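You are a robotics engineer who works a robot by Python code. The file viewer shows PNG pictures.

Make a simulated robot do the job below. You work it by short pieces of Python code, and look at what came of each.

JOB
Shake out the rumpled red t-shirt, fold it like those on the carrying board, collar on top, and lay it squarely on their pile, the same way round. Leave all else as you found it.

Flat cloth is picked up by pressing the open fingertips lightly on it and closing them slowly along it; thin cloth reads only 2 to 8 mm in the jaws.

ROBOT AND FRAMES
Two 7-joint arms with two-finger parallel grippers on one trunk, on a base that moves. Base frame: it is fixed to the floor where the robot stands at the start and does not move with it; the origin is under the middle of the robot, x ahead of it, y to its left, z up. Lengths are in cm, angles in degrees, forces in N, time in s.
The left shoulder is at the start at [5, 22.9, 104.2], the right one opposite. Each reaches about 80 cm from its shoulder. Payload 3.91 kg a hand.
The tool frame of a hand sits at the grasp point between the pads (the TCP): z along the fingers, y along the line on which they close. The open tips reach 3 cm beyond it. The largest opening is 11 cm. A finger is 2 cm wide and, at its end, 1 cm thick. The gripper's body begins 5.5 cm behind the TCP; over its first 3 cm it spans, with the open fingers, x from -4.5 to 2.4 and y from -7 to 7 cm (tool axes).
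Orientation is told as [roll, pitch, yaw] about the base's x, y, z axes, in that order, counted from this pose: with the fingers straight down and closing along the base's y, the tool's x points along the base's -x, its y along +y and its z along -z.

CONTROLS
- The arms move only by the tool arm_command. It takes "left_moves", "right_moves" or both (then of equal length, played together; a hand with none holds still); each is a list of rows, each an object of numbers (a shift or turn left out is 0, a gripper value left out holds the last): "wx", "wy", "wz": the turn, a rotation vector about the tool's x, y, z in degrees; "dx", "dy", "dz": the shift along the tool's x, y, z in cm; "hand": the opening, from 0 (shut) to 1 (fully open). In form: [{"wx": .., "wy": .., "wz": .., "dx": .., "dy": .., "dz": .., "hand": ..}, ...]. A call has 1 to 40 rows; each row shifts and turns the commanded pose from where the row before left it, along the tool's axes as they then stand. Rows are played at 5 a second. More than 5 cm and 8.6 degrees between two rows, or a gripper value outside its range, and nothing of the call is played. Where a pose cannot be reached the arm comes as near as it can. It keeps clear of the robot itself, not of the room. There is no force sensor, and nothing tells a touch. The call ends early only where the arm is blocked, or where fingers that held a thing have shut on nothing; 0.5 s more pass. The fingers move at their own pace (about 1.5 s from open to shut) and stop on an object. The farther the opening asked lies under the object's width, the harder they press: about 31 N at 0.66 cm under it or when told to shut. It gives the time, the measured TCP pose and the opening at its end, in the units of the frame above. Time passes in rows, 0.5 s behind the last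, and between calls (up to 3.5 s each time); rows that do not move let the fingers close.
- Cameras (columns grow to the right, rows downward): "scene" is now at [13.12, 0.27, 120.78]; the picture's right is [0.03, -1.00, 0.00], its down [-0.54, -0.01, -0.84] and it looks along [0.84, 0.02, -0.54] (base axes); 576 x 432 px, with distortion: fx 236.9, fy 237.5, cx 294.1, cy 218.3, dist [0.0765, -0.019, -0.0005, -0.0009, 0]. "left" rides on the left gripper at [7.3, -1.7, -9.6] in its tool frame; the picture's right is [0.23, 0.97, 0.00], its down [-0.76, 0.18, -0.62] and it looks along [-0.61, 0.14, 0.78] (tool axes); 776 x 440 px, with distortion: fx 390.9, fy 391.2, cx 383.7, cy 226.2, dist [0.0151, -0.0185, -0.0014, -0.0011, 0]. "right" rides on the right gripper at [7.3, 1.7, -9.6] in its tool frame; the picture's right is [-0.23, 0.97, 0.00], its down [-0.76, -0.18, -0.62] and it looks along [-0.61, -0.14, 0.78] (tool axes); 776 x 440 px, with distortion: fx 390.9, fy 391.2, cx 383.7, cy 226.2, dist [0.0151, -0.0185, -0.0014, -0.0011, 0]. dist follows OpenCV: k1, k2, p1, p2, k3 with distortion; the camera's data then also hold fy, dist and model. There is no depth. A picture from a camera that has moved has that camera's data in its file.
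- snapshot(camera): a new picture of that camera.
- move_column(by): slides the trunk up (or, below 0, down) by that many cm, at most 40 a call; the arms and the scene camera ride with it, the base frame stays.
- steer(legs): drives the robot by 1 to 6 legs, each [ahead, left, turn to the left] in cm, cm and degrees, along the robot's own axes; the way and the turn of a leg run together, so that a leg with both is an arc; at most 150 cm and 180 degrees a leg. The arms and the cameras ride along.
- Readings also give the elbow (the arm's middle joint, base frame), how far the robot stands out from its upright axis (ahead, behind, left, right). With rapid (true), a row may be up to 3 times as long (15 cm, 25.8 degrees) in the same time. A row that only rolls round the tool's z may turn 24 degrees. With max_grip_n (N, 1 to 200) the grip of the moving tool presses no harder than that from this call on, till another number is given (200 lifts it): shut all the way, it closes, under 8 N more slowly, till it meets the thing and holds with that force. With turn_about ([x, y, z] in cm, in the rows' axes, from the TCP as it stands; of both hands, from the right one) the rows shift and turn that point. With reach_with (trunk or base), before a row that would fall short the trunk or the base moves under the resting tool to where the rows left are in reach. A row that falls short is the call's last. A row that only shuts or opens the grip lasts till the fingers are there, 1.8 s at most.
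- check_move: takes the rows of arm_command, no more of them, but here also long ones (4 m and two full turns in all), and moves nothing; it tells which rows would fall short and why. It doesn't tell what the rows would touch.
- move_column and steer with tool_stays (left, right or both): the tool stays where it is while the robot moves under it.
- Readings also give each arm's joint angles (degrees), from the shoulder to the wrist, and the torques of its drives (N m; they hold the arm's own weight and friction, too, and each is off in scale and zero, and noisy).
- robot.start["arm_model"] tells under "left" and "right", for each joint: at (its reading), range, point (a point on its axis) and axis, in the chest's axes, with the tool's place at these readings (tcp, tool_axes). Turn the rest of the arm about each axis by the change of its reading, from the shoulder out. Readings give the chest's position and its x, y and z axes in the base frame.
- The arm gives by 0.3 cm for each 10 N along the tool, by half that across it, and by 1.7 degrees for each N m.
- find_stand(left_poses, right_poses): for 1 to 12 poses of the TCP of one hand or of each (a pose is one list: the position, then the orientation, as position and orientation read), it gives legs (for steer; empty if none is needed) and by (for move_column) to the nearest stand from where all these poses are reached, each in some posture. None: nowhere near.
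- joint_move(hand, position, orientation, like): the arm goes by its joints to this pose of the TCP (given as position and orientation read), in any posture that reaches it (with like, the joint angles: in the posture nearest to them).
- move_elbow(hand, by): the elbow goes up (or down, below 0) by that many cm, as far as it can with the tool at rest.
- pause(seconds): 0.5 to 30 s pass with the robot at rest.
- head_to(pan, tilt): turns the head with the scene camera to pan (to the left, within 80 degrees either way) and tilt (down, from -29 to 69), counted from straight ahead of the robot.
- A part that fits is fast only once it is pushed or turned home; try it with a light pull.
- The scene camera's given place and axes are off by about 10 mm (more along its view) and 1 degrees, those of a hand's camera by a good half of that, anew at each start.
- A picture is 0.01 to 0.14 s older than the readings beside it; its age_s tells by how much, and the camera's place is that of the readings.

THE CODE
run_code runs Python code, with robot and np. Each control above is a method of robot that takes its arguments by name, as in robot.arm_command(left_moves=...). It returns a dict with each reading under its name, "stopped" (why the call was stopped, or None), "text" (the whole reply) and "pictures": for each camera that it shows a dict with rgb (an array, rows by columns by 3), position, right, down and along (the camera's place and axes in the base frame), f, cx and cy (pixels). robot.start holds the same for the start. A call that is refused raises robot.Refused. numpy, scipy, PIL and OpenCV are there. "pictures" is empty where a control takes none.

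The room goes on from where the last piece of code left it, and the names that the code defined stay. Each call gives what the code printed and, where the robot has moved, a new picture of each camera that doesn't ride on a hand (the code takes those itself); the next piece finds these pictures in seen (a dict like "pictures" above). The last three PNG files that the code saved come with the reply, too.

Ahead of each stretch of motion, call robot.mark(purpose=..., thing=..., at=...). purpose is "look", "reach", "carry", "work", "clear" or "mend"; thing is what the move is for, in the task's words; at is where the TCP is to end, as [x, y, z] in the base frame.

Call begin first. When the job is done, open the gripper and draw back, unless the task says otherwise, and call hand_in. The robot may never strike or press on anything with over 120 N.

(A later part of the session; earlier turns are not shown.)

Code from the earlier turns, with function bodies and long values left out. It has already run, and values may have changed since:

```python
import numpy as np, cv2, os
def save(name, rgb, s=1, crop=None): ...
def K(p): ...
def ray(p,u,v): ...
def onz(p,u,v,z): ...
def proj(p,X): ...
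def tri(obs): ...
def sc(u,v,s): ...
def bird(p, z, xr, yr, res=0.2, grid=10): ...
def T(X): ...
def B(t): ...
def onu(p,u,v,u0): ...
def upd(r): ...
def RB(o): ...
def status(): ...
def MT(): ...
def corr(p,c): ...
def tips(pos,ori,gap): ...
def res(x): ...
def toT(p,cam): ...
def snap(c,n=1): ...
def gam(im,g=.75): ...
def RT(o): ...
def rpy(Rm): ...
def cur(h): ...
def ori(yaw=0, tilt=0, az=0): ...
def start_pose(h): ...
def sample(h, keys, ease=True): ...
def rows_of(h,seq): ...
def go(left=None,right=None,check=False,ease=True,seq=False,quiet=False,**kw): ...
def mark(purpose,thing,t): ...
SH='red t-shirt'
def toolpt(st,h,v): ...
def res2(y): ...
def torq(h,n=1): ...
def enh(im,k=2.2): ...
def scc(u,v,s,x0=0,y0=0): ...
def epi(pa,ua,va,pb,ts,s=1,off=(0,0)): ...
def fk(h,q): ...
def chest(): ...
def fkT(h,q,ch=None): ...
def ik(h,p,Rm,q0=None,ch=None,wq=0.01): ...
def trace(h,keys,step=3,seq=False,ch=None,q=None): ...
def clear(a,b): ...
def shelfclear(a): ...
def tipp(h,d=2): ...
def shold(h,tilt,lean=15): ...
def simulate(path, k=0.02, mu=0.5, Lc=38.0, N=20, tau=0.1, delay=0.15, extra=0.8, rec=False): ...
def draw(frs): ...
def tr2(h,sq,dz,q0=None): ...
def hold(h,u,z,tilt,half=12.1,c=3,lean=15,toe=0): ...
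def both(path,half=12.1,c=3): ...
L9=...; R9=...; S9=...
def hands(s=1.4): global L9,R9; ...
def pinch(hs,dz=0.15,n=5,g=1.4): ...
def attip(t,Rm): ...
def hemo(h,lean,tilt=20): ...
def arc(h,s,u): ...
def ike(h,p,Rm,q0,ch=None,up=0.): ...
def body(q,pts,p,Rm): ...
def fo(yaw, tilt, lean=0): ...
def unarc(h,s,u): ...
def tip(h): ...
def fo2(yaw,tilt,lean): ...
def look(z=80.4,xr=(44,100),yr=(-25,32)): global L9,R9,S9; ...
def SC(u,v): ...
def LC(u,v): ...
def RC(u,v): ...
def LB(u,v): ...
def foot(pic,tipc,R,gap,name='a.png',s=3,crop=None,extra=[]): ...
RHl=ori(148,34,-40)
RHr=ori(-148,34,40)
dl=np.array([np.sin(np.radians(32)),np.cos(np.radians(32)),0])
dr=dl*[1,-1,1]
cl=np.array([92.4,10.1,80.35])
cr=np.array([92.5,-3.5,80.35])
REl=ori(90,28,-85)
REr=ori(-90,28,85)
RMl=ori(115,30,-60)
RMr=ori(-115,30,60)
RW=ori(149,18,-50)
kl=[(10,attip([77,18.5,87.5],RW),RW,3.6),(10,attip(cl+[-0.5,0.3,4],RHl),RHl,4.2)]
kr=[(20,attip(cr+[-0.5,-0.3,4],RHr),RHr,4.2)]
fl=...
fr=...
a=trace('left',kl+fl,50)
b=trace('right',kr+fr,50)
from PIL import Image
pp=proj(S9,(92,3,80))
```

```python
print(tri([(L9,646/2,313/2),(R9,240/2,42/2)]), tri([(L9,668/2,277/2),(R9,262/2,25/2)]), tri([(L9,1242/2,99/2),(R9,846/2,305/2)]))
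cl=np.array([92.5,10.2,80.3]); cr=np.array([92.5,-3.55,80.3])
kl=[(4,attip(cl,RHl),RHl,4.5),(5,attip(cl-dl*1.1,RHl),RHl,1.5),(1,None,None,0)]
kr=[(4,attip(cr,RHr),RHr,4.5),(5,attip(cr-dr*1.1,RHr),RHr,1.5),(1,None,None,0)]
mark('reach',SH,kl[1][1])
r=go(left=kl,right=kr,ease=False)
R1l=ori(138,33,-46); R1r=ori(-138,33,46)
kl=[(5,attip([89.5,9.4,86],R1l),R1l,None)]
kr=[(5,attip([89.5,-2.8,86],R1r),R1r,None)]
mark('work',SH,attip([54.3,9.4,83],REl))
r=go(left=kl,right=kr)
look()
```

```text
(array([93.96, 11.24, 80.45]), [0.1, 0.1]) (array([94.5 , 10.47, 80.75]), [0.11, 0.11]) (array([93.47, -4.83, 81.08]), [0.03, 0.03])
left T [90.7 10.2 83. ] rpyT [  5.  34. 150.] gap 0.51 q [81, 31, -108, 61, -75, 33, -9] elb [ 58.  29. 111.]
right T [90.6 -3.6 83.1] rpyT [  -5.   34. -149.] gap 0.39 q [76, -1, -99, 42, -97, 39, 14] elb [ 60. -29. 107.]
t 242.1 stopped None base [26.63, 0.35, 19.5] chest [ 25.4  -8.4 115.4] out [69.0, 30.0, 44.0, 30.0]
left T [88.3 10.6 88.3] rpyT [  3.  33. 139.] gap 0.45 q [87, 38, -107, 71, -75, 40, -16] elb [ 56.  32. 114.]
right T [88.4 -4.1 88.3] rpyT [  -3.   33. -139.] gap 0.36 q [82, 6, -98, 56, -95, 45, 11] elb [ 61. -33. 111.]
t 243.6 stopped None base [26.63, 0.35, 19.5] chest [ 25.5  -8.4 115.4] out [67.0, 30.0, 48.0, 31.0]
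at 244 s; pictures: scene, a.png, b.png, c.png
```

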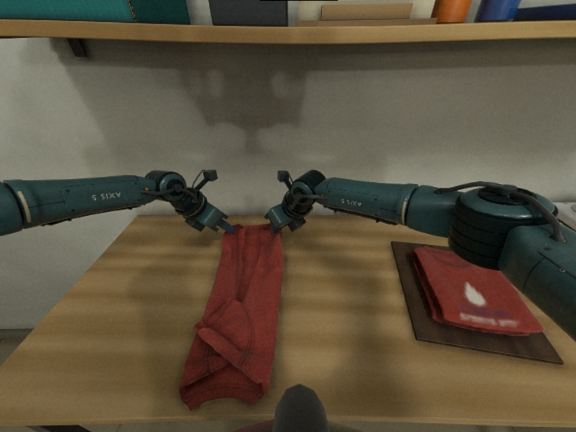

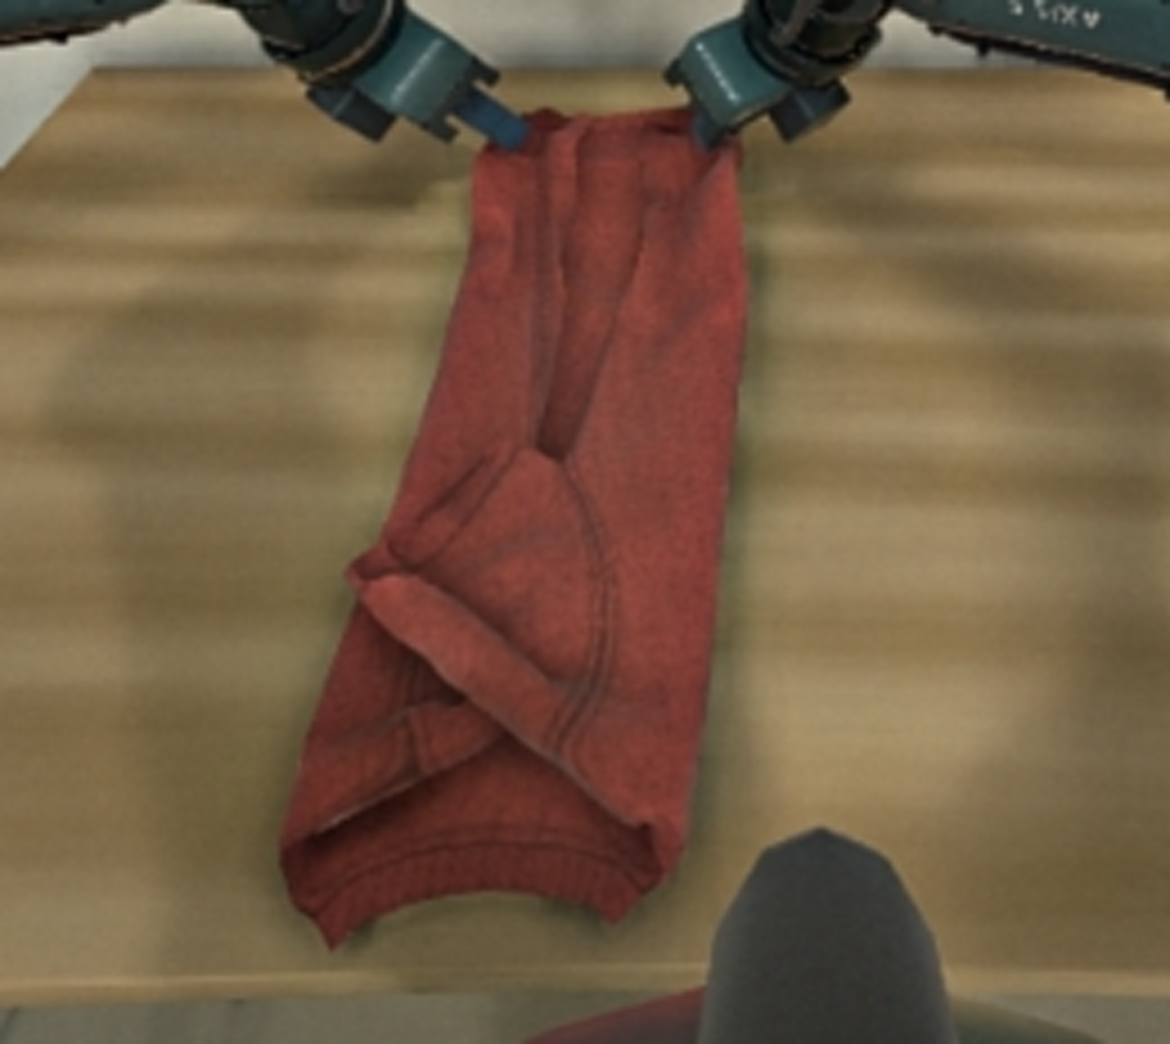

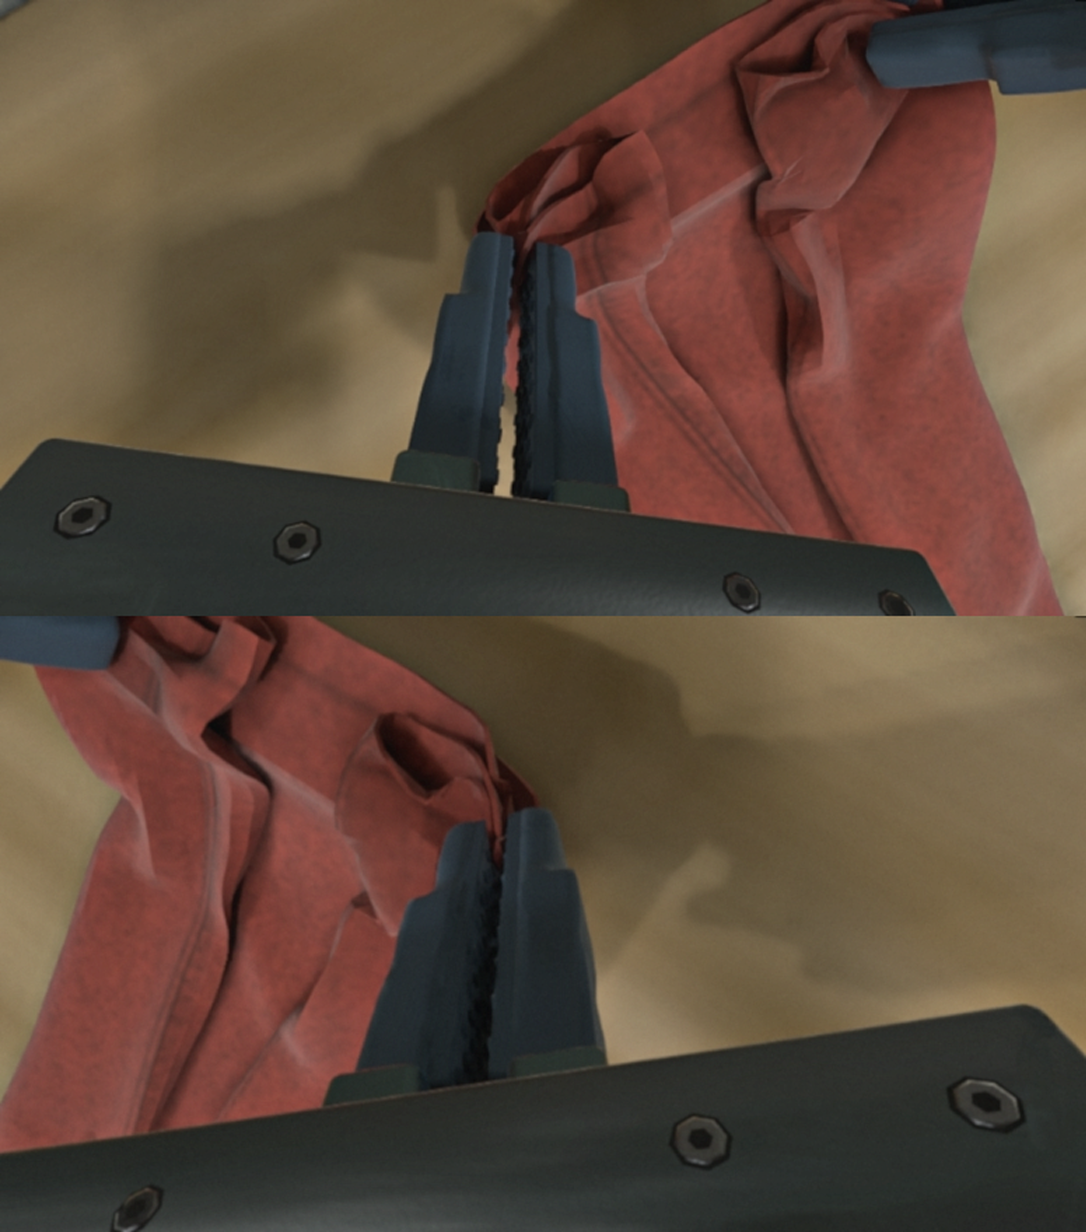

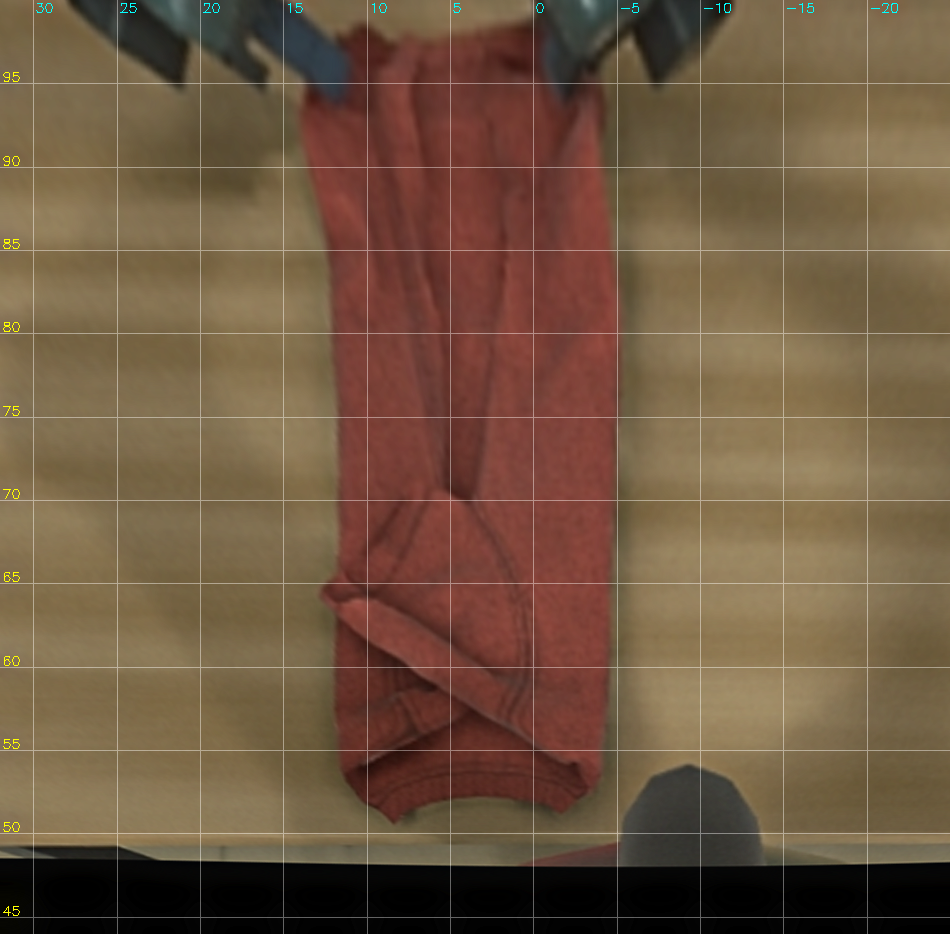

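```python
R2l=ori(118,31,-60); R2r=ori(-118,31,60)
R3l=ori(100,29,-76); R3r=ori(-100,29,76)
kl=[(5,attip([80,9.5,92],R2l),R2l,None),(4,attip([71,9.6,93.5],R3l),R3l,None),(4,attip([62.5,9.7,90.5],REl),REl,None),(5,attip([55.8,9.7,84.3],REl),REl,None)]
kr=[(5,attip([80,-2.7,92],R2r),R2r,None),(4,attip([71,-2.6,93.5],R3r),R3r,None),(4,attip([62.5,-2.5,90.5],REr),REr,None),(5,attip([55.8,-2.4,84.3],REr),REr,None)]
a=trace('left',kl,50); b=trace('right',kr,50); print(clear(a,b),shelfclear(a))
rr=go(left=kl,right=kr,check=True)
if 'every row' in rr['text']:
    r=go(left=kl,right=kr)
    look()
```

```text
left 17 [88, 75, -115, 134, -96, 46, -36] e0.0 elb [ 40.  44. 114.] wr [ 55.  20. 104.]
right 17 [81, 23, -106, 122, -118, 52, 17] e0.0 elb [ 59. -42. 110.] wr [ 55. -13. 104.]
[8, 8, 7, 7, 7, 6, 6, 6, 6, 5, 5, 5, 5, 5, 5, 5, 5, 5] [17, 16, 15, 13, 13, 13, 13, 13, 14, 15, 17, 19, 20, 22, 25, 27, 29, 29]
18 {'left_moves': (np.float64(2.9), np.float64(4.5)), 'right_moves': (np.float64(2.9), np.float64(4.5))} every row is in reach
left T [55.7 11.1 86.8] rpyT [-3. 28. 89.] gap 0.42 q [90, 75, -117, 134, -96, 45, -35] elb [ 40.  44. 114.]
right T [55.7 -3.9 86.9] rpyT [  3.  28. -89.] gap 0.36 q [83, 23, -107, 123, -117, 50, 17] elb [ 59. -42. 111.]
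t 248.0 stopped None base [26.63, 0.35, 19.5] chest [ 25.5  -8.4 115.1] out [40.0, 30.0, 59.0, 39.0]
at 255 s; pictures: scene, a.png, b.png, c.png
```

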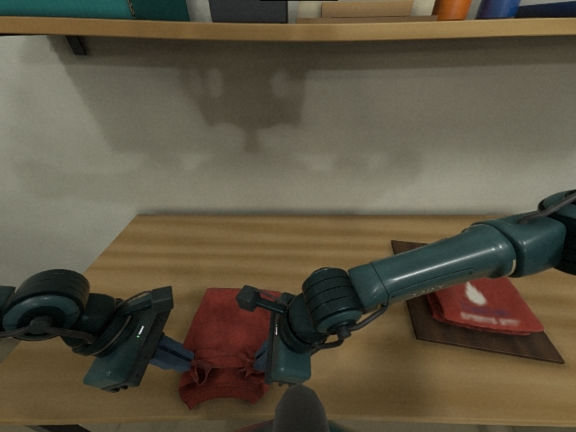

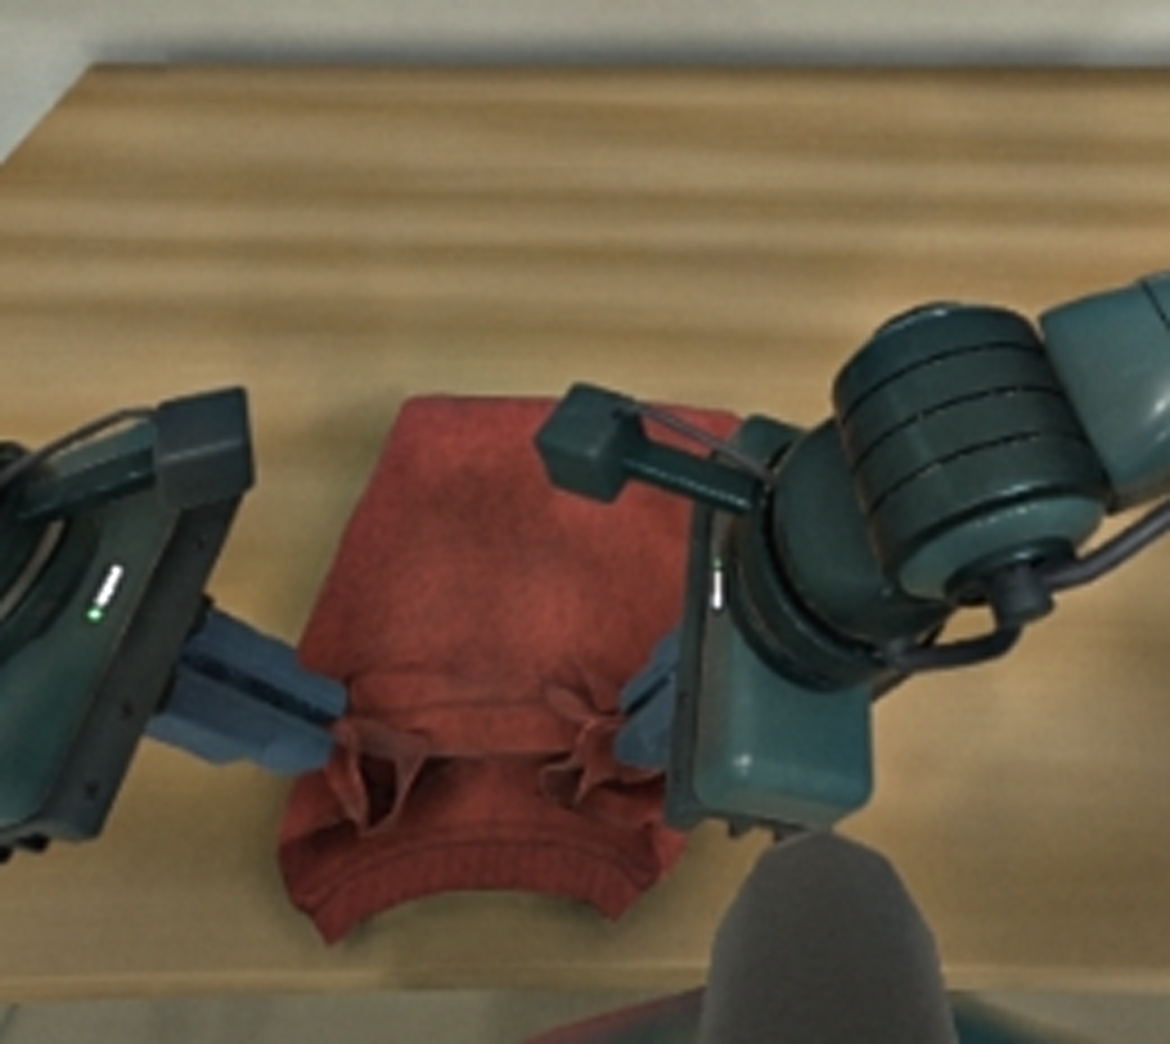

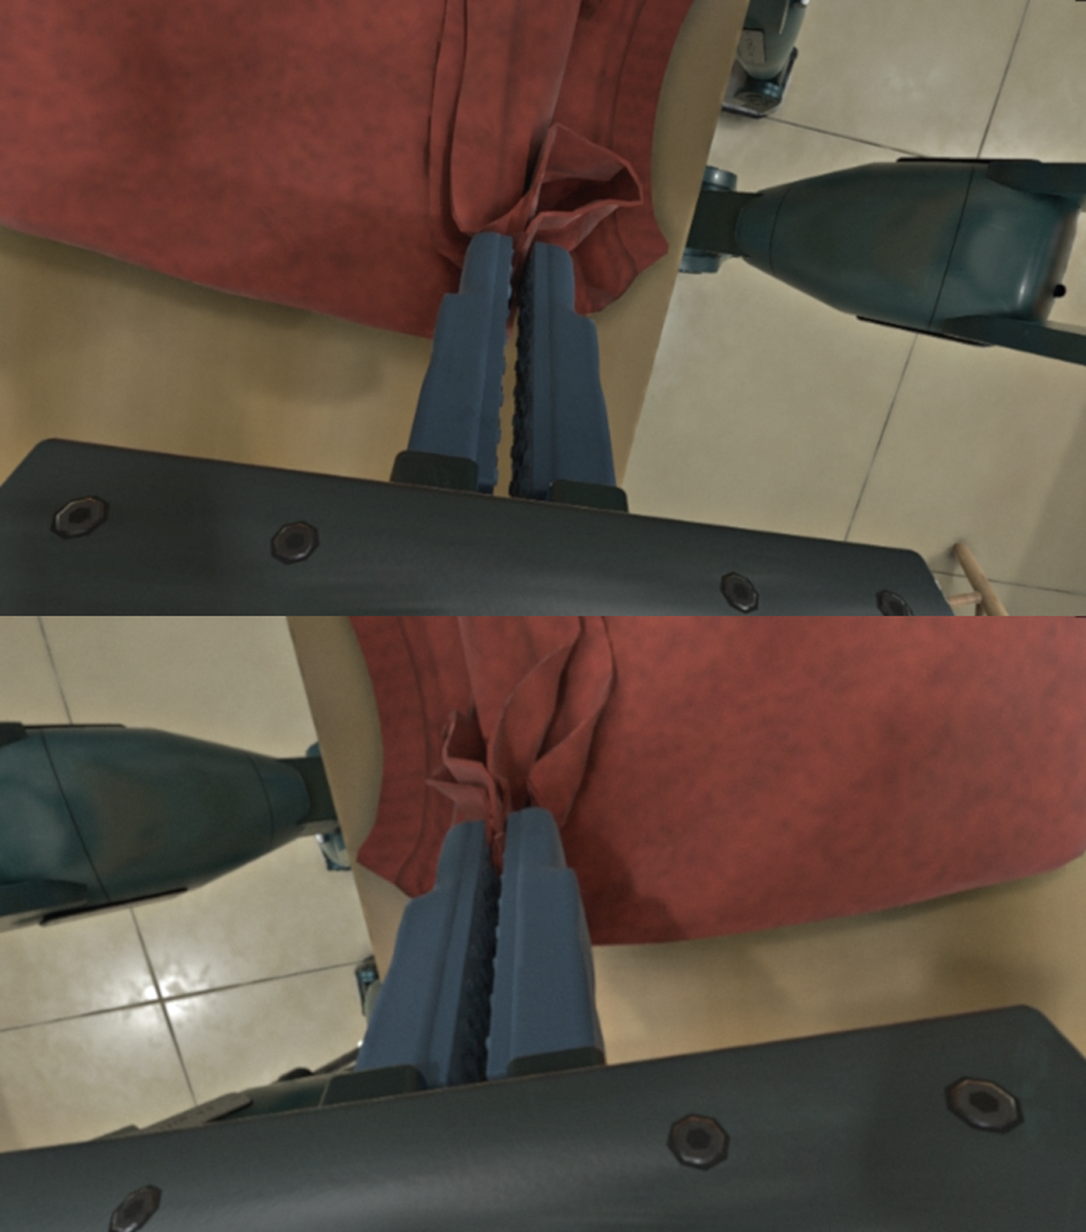

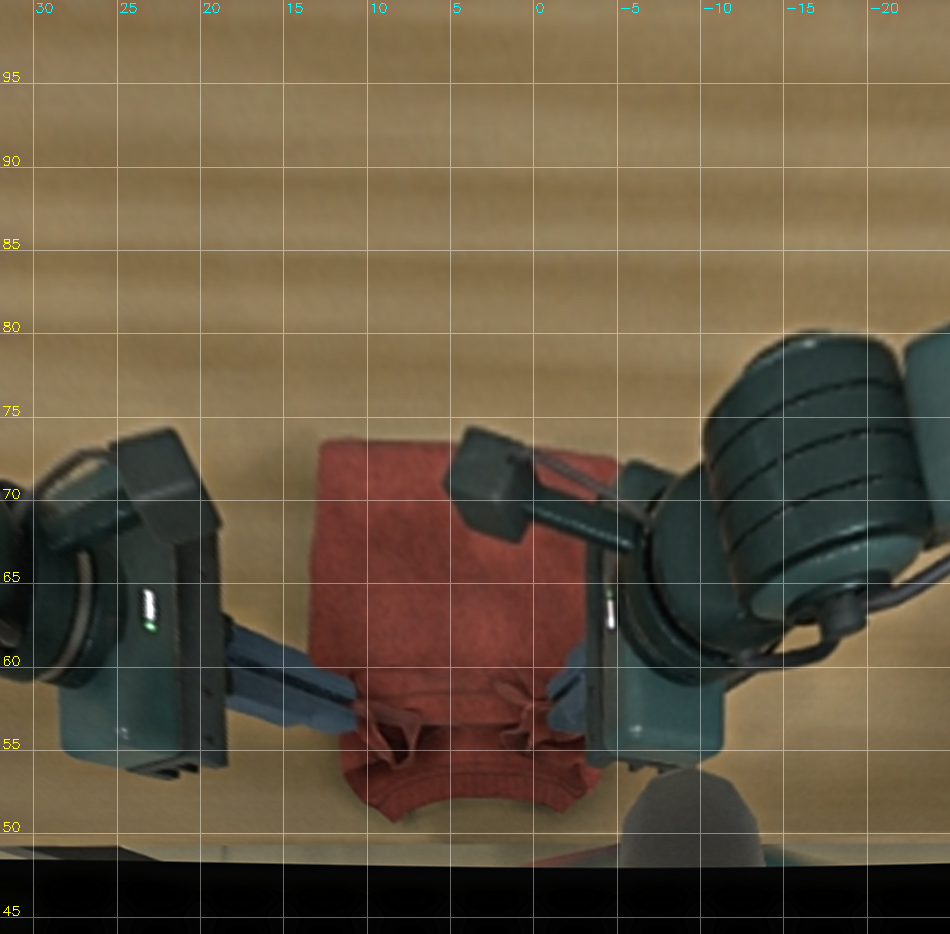

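```python
Spile=S9
kl=[(2,attip([55.6,9.6,83.2],REl),REl,None),(3,attip([54.6,9.6,83.1],REl),REl,2.6),(2,attip([53.0,9.6,83.4],REl),REl,3.2),(3,attip([53.2,9.8,86.0],REl),REl,5.0)]
kr=[(2,attip([55.9,-2.4,83.2],REr),REr,None),(3,attip([54.9,-2.4,83.1],REr),REr,2.6),(2,attip([53.2,-2.4,83.4],REr),REr,3.2),(3,attip([53.2,-2.6,86.0],REr),REr,5.0)]
mark('work',SH,kl[-1][1])
r=go(left=kl,right=kr)
look()
```

```text
left T [53.1 11.2 88.6] rpyT [-2. 28. 90.] gap 4.95 q [90, 80, -116, 140, -96, 48, -34] elb [ 38.  45. 114.]
right T [53.1 -4.1 88.7] rpyT [  2.  28. -90.] gap 4.98 q [84, 23, -106, 128, -119, 54, 23] elb [ 59. -41. 111.]
t 258.2 stopped None base [26.63, 0.35, 19.5] chest [ 25.5  -8.4 115.2] out [40.0, 30.0, 60.0, 39.0]
at 258 s; pictures: scene, a.png, b.png, c.png
```

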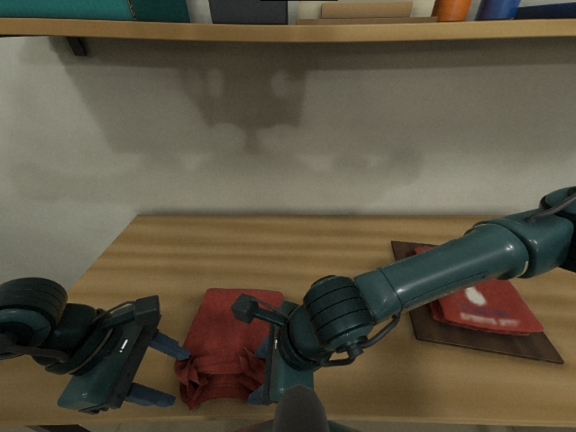

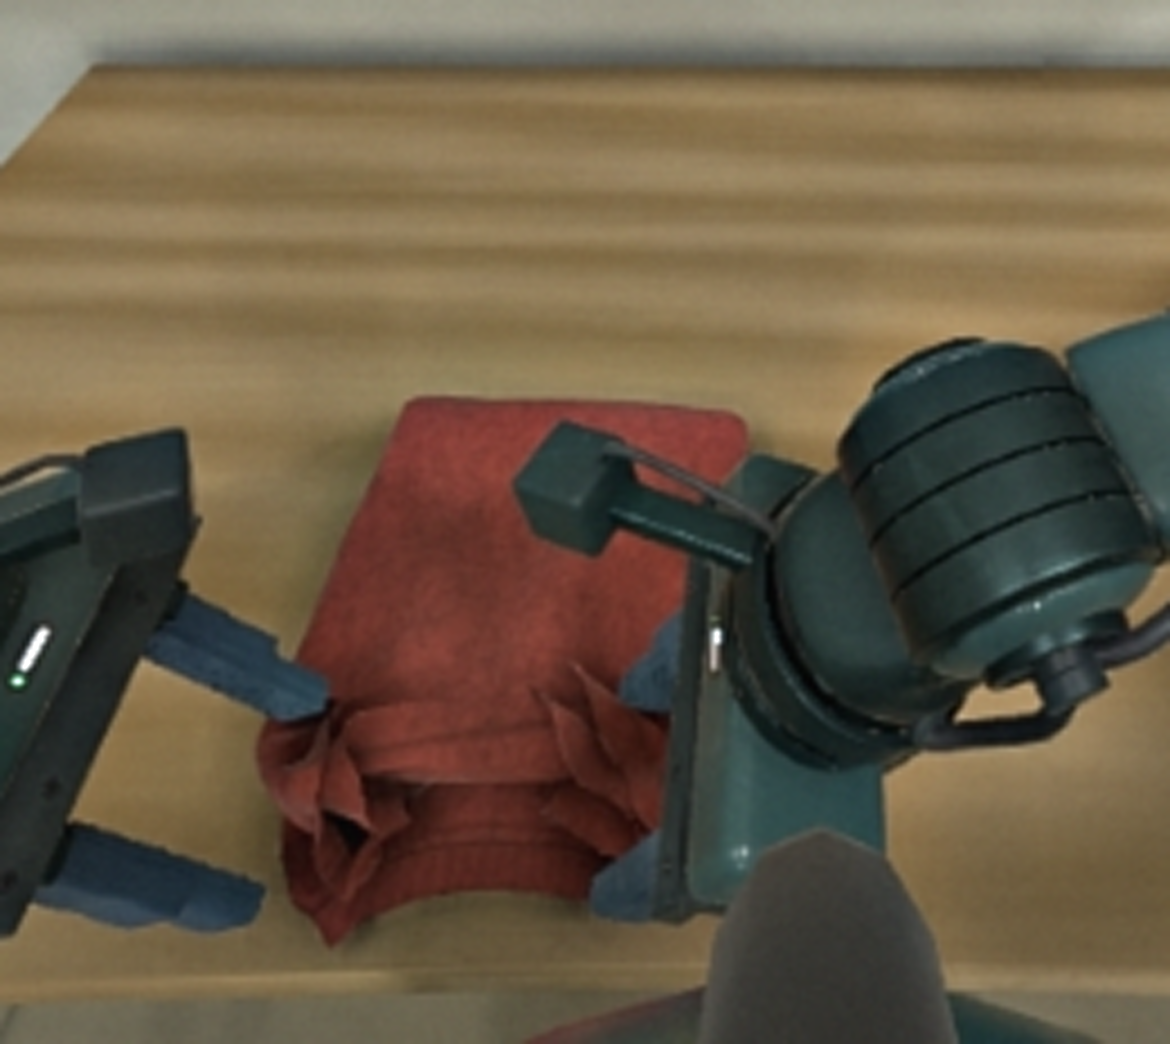

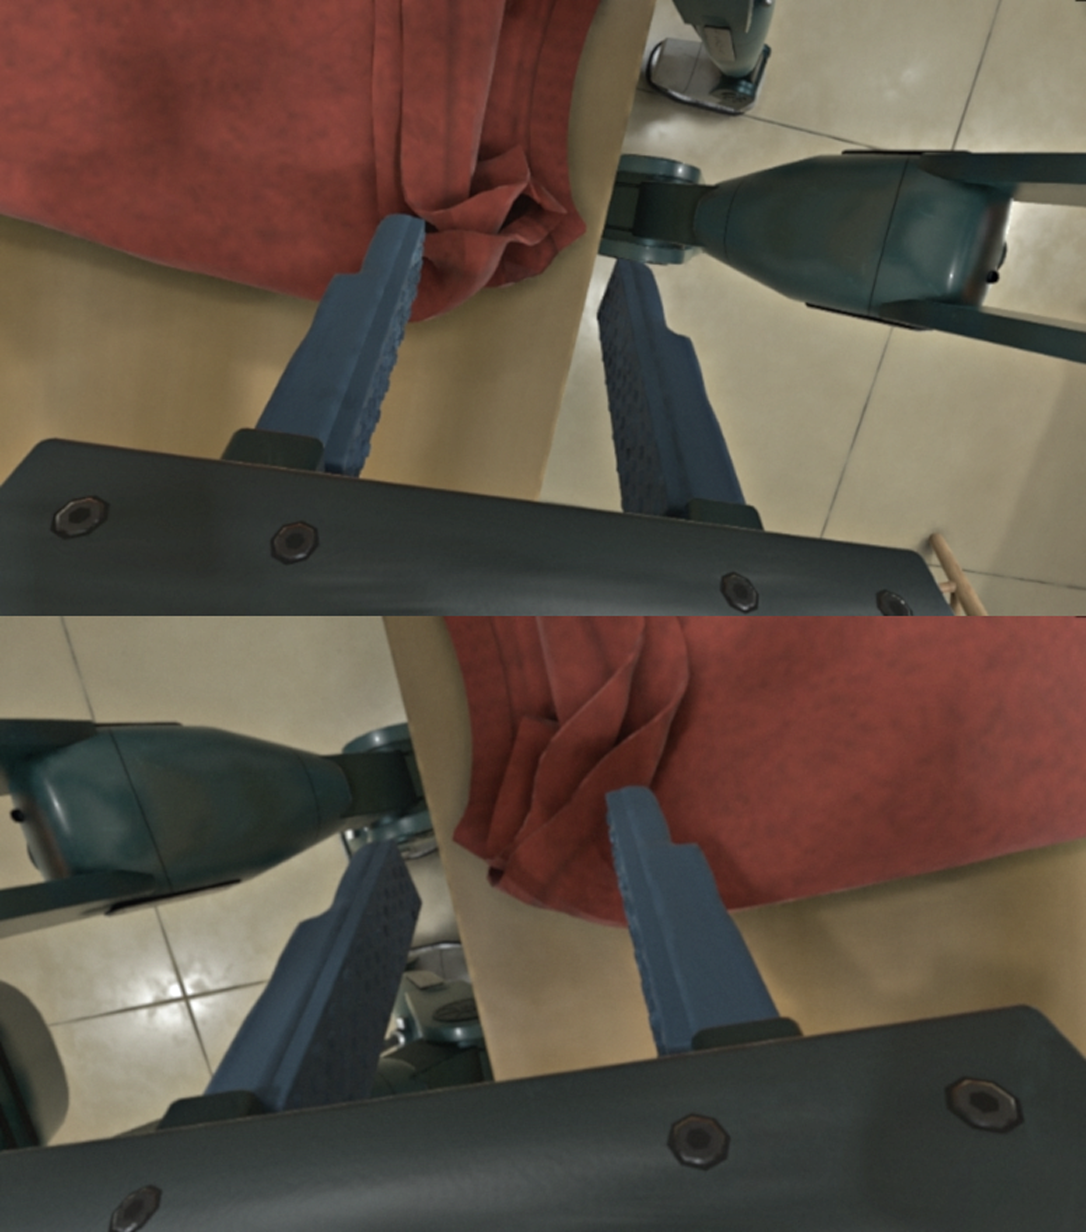

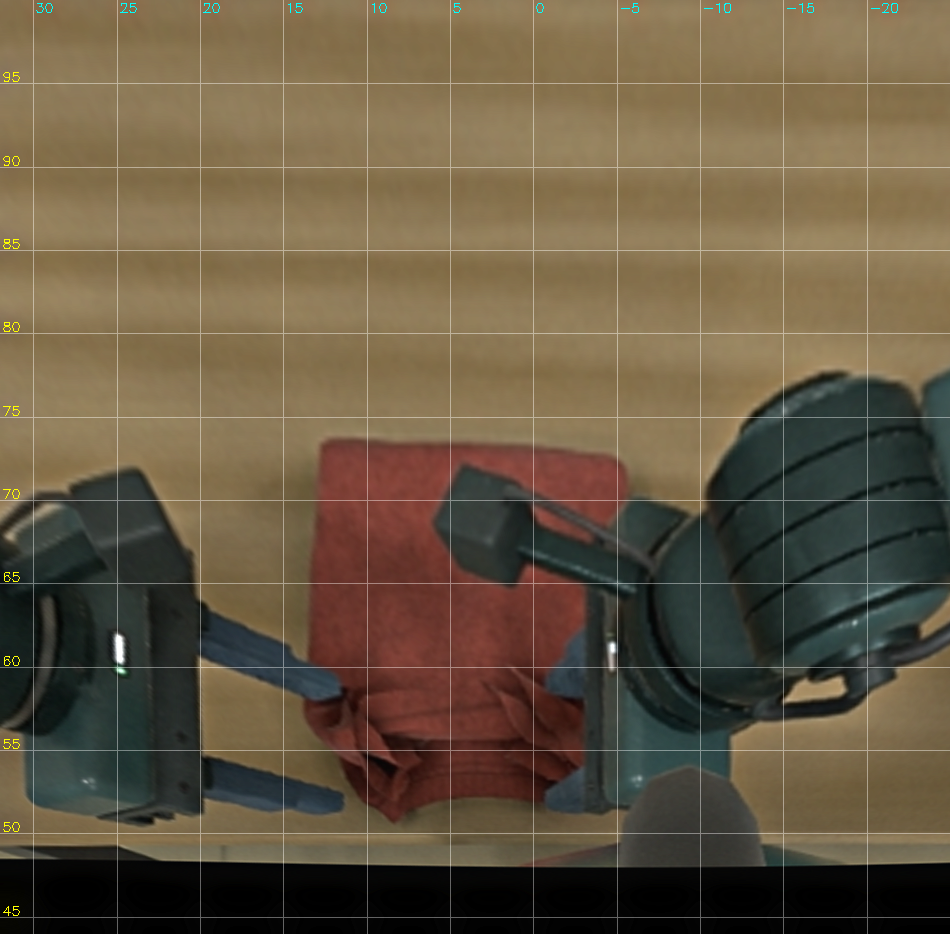

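```python
print('R edge1',tri([SC(577,664),RC(689,676)]))
print('R edge2',tri([SC(535,688),RC(643,643)]))
print('L edge2',tri([SC(343,738),LB(403,195)]))
print('L fold',tri([SC(362,778),LB(470,195)]))
print('L collar tip',tri([SC(331,946),LB(585,231)]))
print('L flap corner',tri([SC(412,788),LB(522,147)]),tri([SC(366,828),LB(530,180)]),tri([SC(321,832),LB(536,240)]))
print('R flap corner',tri([SC(552,790),RC(521,716)]))
for z in (82.5,83,83.5,84):
    print(z,'band edge L',np.round(onz(L9,*LB(374,40)[1:],z),1),np.round(onz(L9,*LB(402,40)[1:],z),1),'fold',np.round(onz(L9,*LB(497,40)[1:],z),1),'| scene',np.round(onz(S9,*SC(440,702)[1:],z),1),np.round(onz(S9,*SC(440,782)[1:],z),1))
save('a.png',enh(L9['rgb']),4,(230,0,470,260)); save('b.png',enh(R9['rgb']),4,(290,0,530,260))
save('c.png',enh(S9['rgb']),9,(165,335,285,420))
```

```text
R edge1 (array([58.97,  0.92, 82.81]), [0.13, 0.13])
R edge2 (array([57.79,  2.12, 83.36]), [0.08, 0.08])
L edge2 (array([56.46,  8.77, 83.88]), [0.57, 0.57])
L fold (array([55.  ,  8.09, 83.  ]), [0.1, 0.1])
L collar tip (array([50.75,  8.37, 80.24]), [0.07, 0.07])
L flap corner (array([54.04,  6.13, 83.77]), [0.32, 0.32]) (array([53.27,  7.26, 83.4 ]), [0.1, 0.1]) (array([52.89,  8.84, 83.82]), [0.13, 0.13])
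R flap corner (array([54.16,  0.8 , 83.8 ]), [0.07, 0.07])
82.5 band edge L [58.8  4.1 82.5] [58.   3.9 82.5] fold [55.2  3.2 82.5] | scene [57.7  6.1 82.5] [54.9  5.3 82.5]
83 band edge L [58.7  4.2 83. ] [57.9  4.1 83. ] fold [55.2  3.4 83. ] | scene [57.5  6.  83. ] [54.7  5.2 83. ]
83.5 band edge L [58.6  4.4 83.5] [57.8  4.2 83.5] fold [55.1  3.5 83.5] | scene [57.3  5.8 83.5] [54.6  5.  83.5]
84 band edge L [58.4  4.5 84. ] [57.7  4.3 84. ] fold [55.1  3.7 84. ] | scene [57.1  5.7 84. ] [54.4  4.9 84. ]
at 258 s; pictures: a.png, b.png, c.png
```

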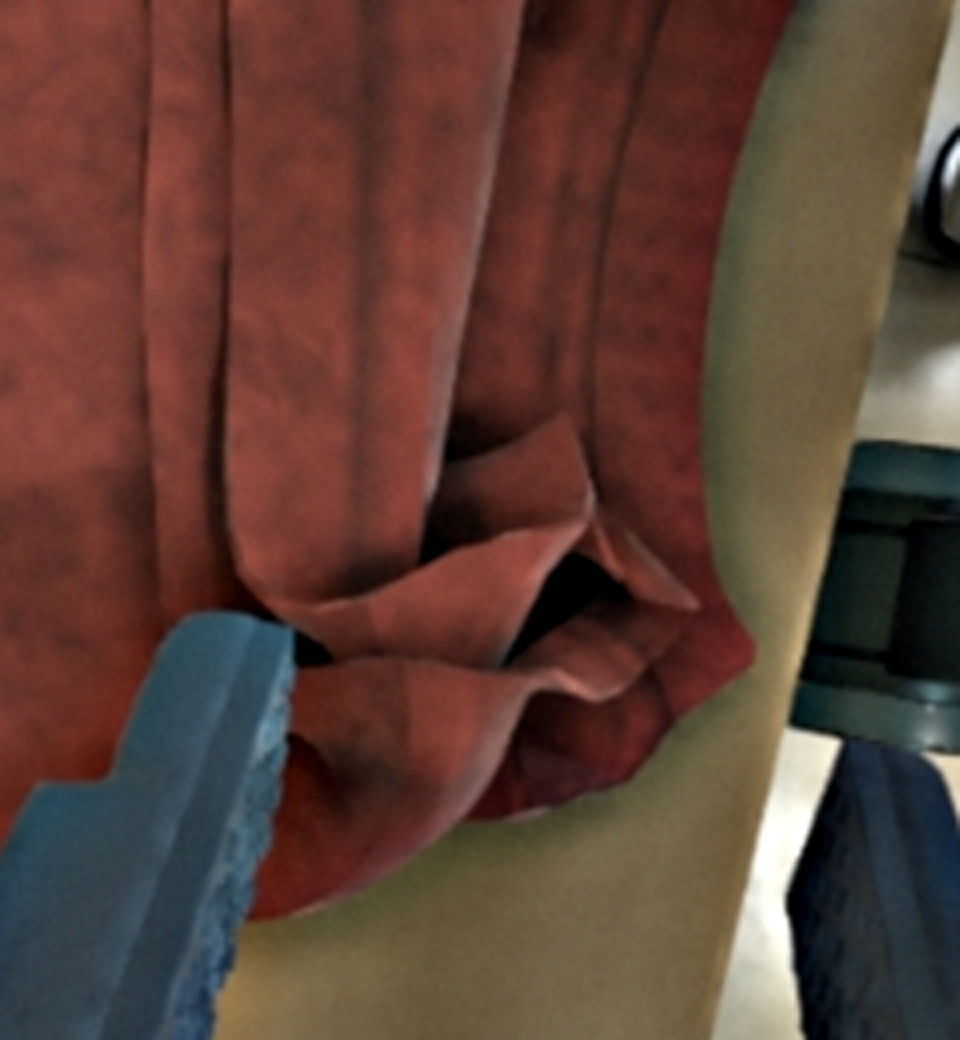

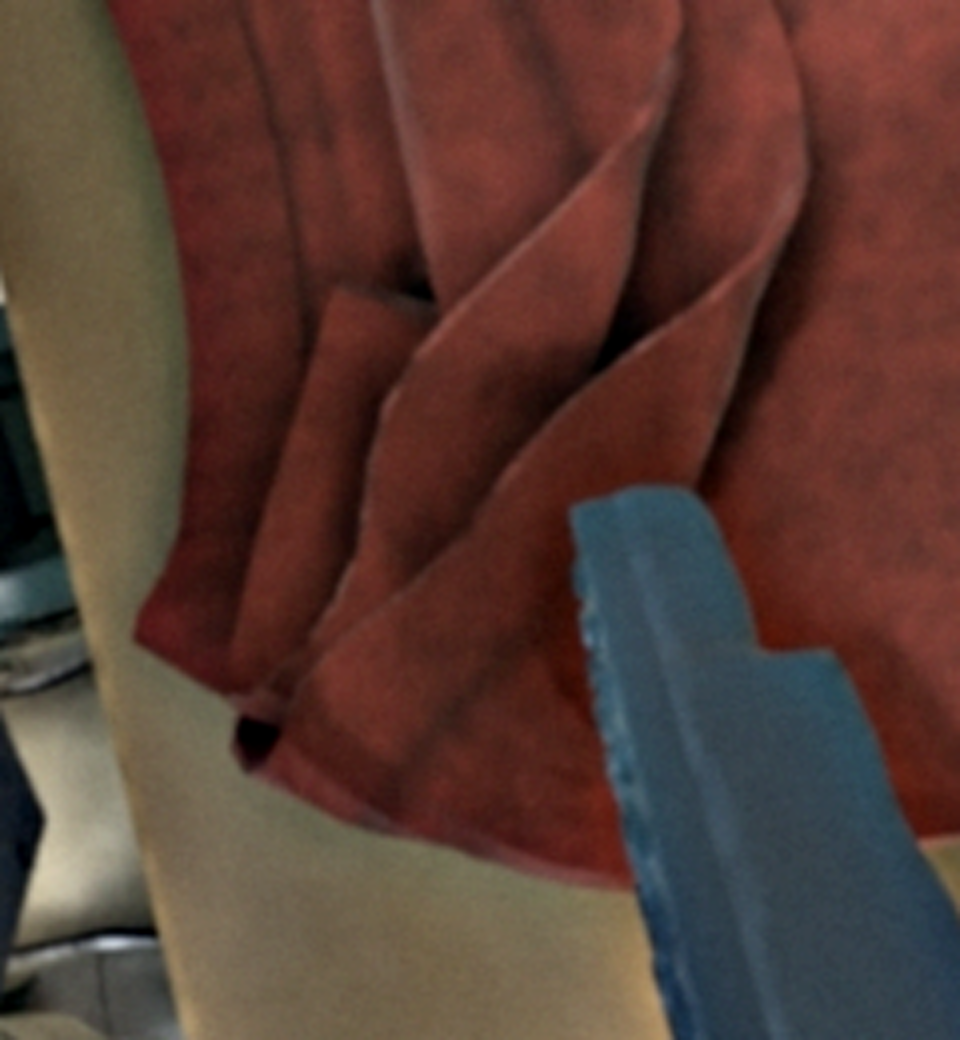

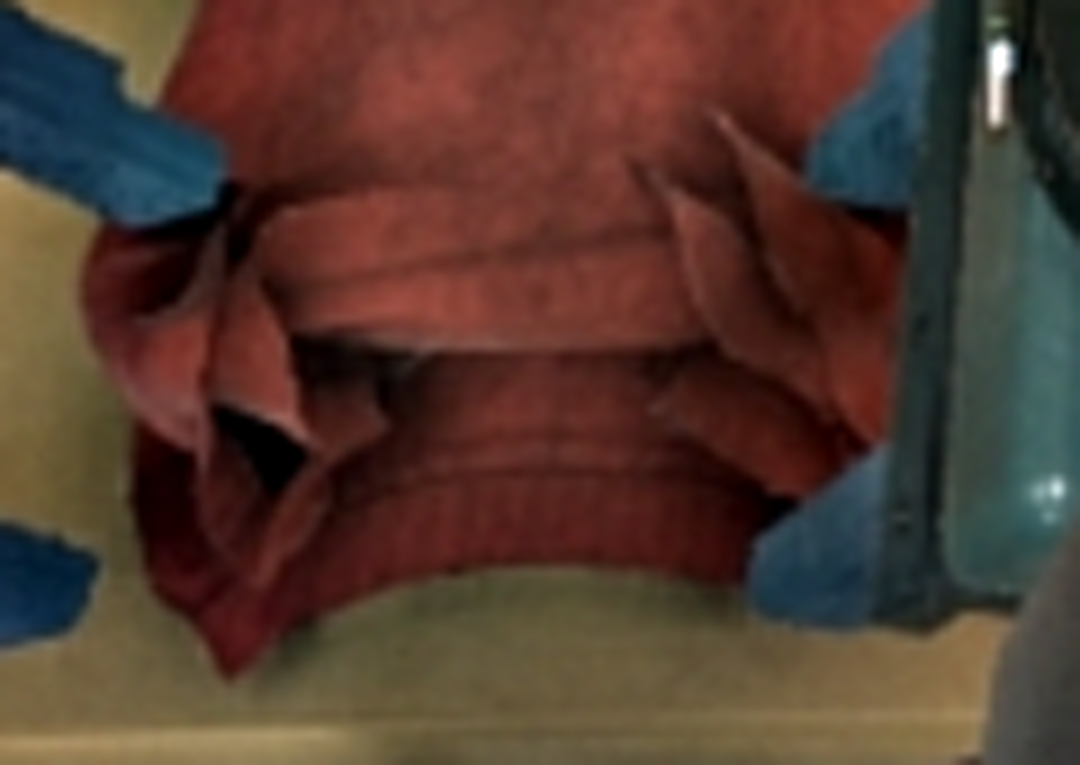

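```python
kl=[(4,attip([57.3,4.2,85.2],REl),REl,None),(2,attip([57.2,3.8,83.0],REl),REl,None),(6,attip([50.2,3.9,83.0],REl),REl,None),(2,attip([50.6,5.5,86.0],REl),REl,None),(3,attip([53.0,9.8,86.0],REl),REl,None)]
a=trace('left',kl,4)
rr=go(left=kl,check=True)
if 'every row' in rr['text']:
    mark('work',SH,kl[-1][1])
    r=go(left=kl)
    look()
```

```text
left 3 [89, 63, -113, 133, -100, 46, -21] e0.0 elb [ 46.  41. 114.] wr [ 56.  14. 105.]
left 7 [85, 62, -115, 135, -109, 43, -16] e0.0 elb [ 46.  41. 113.] wr [ 54.  14. 102.]
left 11 [81, 66, -117, 143, -119, 45, -9] e0.3 elb [ 44.  42. 112.] wr [ 50.  14. 102.]
left 15 [88, 79, -114, 142, -100, 49, -30] e0.0 elb [ 38.  45. 114.] wr [ 52.  19. 105.]
left 16 [88, 81, -114, 141, -97, 49, -34] e0.0 elb [ 37.  45. 114.] wr [ 52.  20. 105.]
17 {'left_moves': (np.float64(2.4), np.float64(0.1))} left hand would fall short: row 13, 14 (row 13: joint 4 at its end (1 is at the shoulder); short by 1.3 cm and 0.0 degrees; another posture of the arm reaches the last pose; with reach_with the robot looks for a place from which the rows are in reach)
at 258 s; pictures: scene
```

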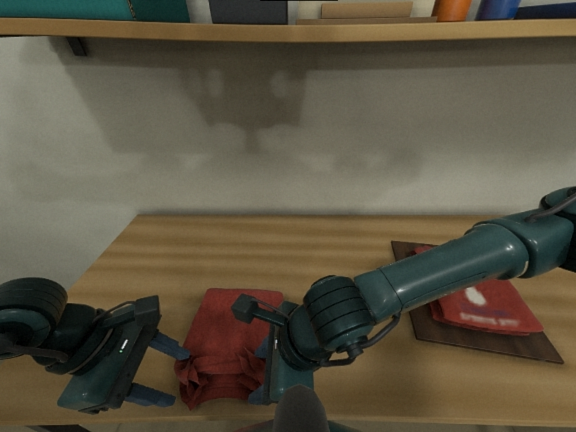

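```python
RSt=ori(90,29,-103)
kl=[(4,attip([57.3,4.2,85.4],RSt),RSt,None),(2,attip([57.2,3.8,83.3],RSt),RSt,None),(6,attip([50.4,3.9,83.3],RSt),RSt,None),(2,attip([51.2,5.5,86.0],RSt),RSt,None),(3,attip([53.0,9.8,86.0],REl),REl,None)]
print([np.round(np.array([57.2,3.8,83.3])+RSt[:,1]*s*2.5+RSt[:,0]*b,2) for s in(1,-1) for b in (1,-1)])
rr=go(left=kl,check=True)
if 'every row' in rr['text']:
    mark('work',SH,kl[-1][1])
    r=go(left=kl)
    look()
```

```text
[array([54.74,  2.99, 84.05]), array([54.69,  4.75, 83.1 ]), array([59.71,  2.85, 83.5 ]), array([59.66,  4.61, 82.55])]
17 {'left_moves': (np.float64(2.5), np.float64(3.0))} every row is in reach
left T [52.9 11.2 88.7] rpyT [-3. 28. 89.] gap 4.95 q [91, 80, -117, 140, -96, 48, -34] elb [ 37.  45. 115.]
right T [53.1 -4.1 88.7] rpyT [  2.  28. -90.] gap 4.98 q [84, 23, -106, 128, -119, 54, 23] elb [ 59. -41. 111.]
t 262.0 stopped None base [26.63, 0.35, 19.5] chest [ 25.4  -8.4 115.3] out [40.0, 30.0, 60.0, 39.0]
at 262 s; pictures: scene, a.png, b.png, c.png
```

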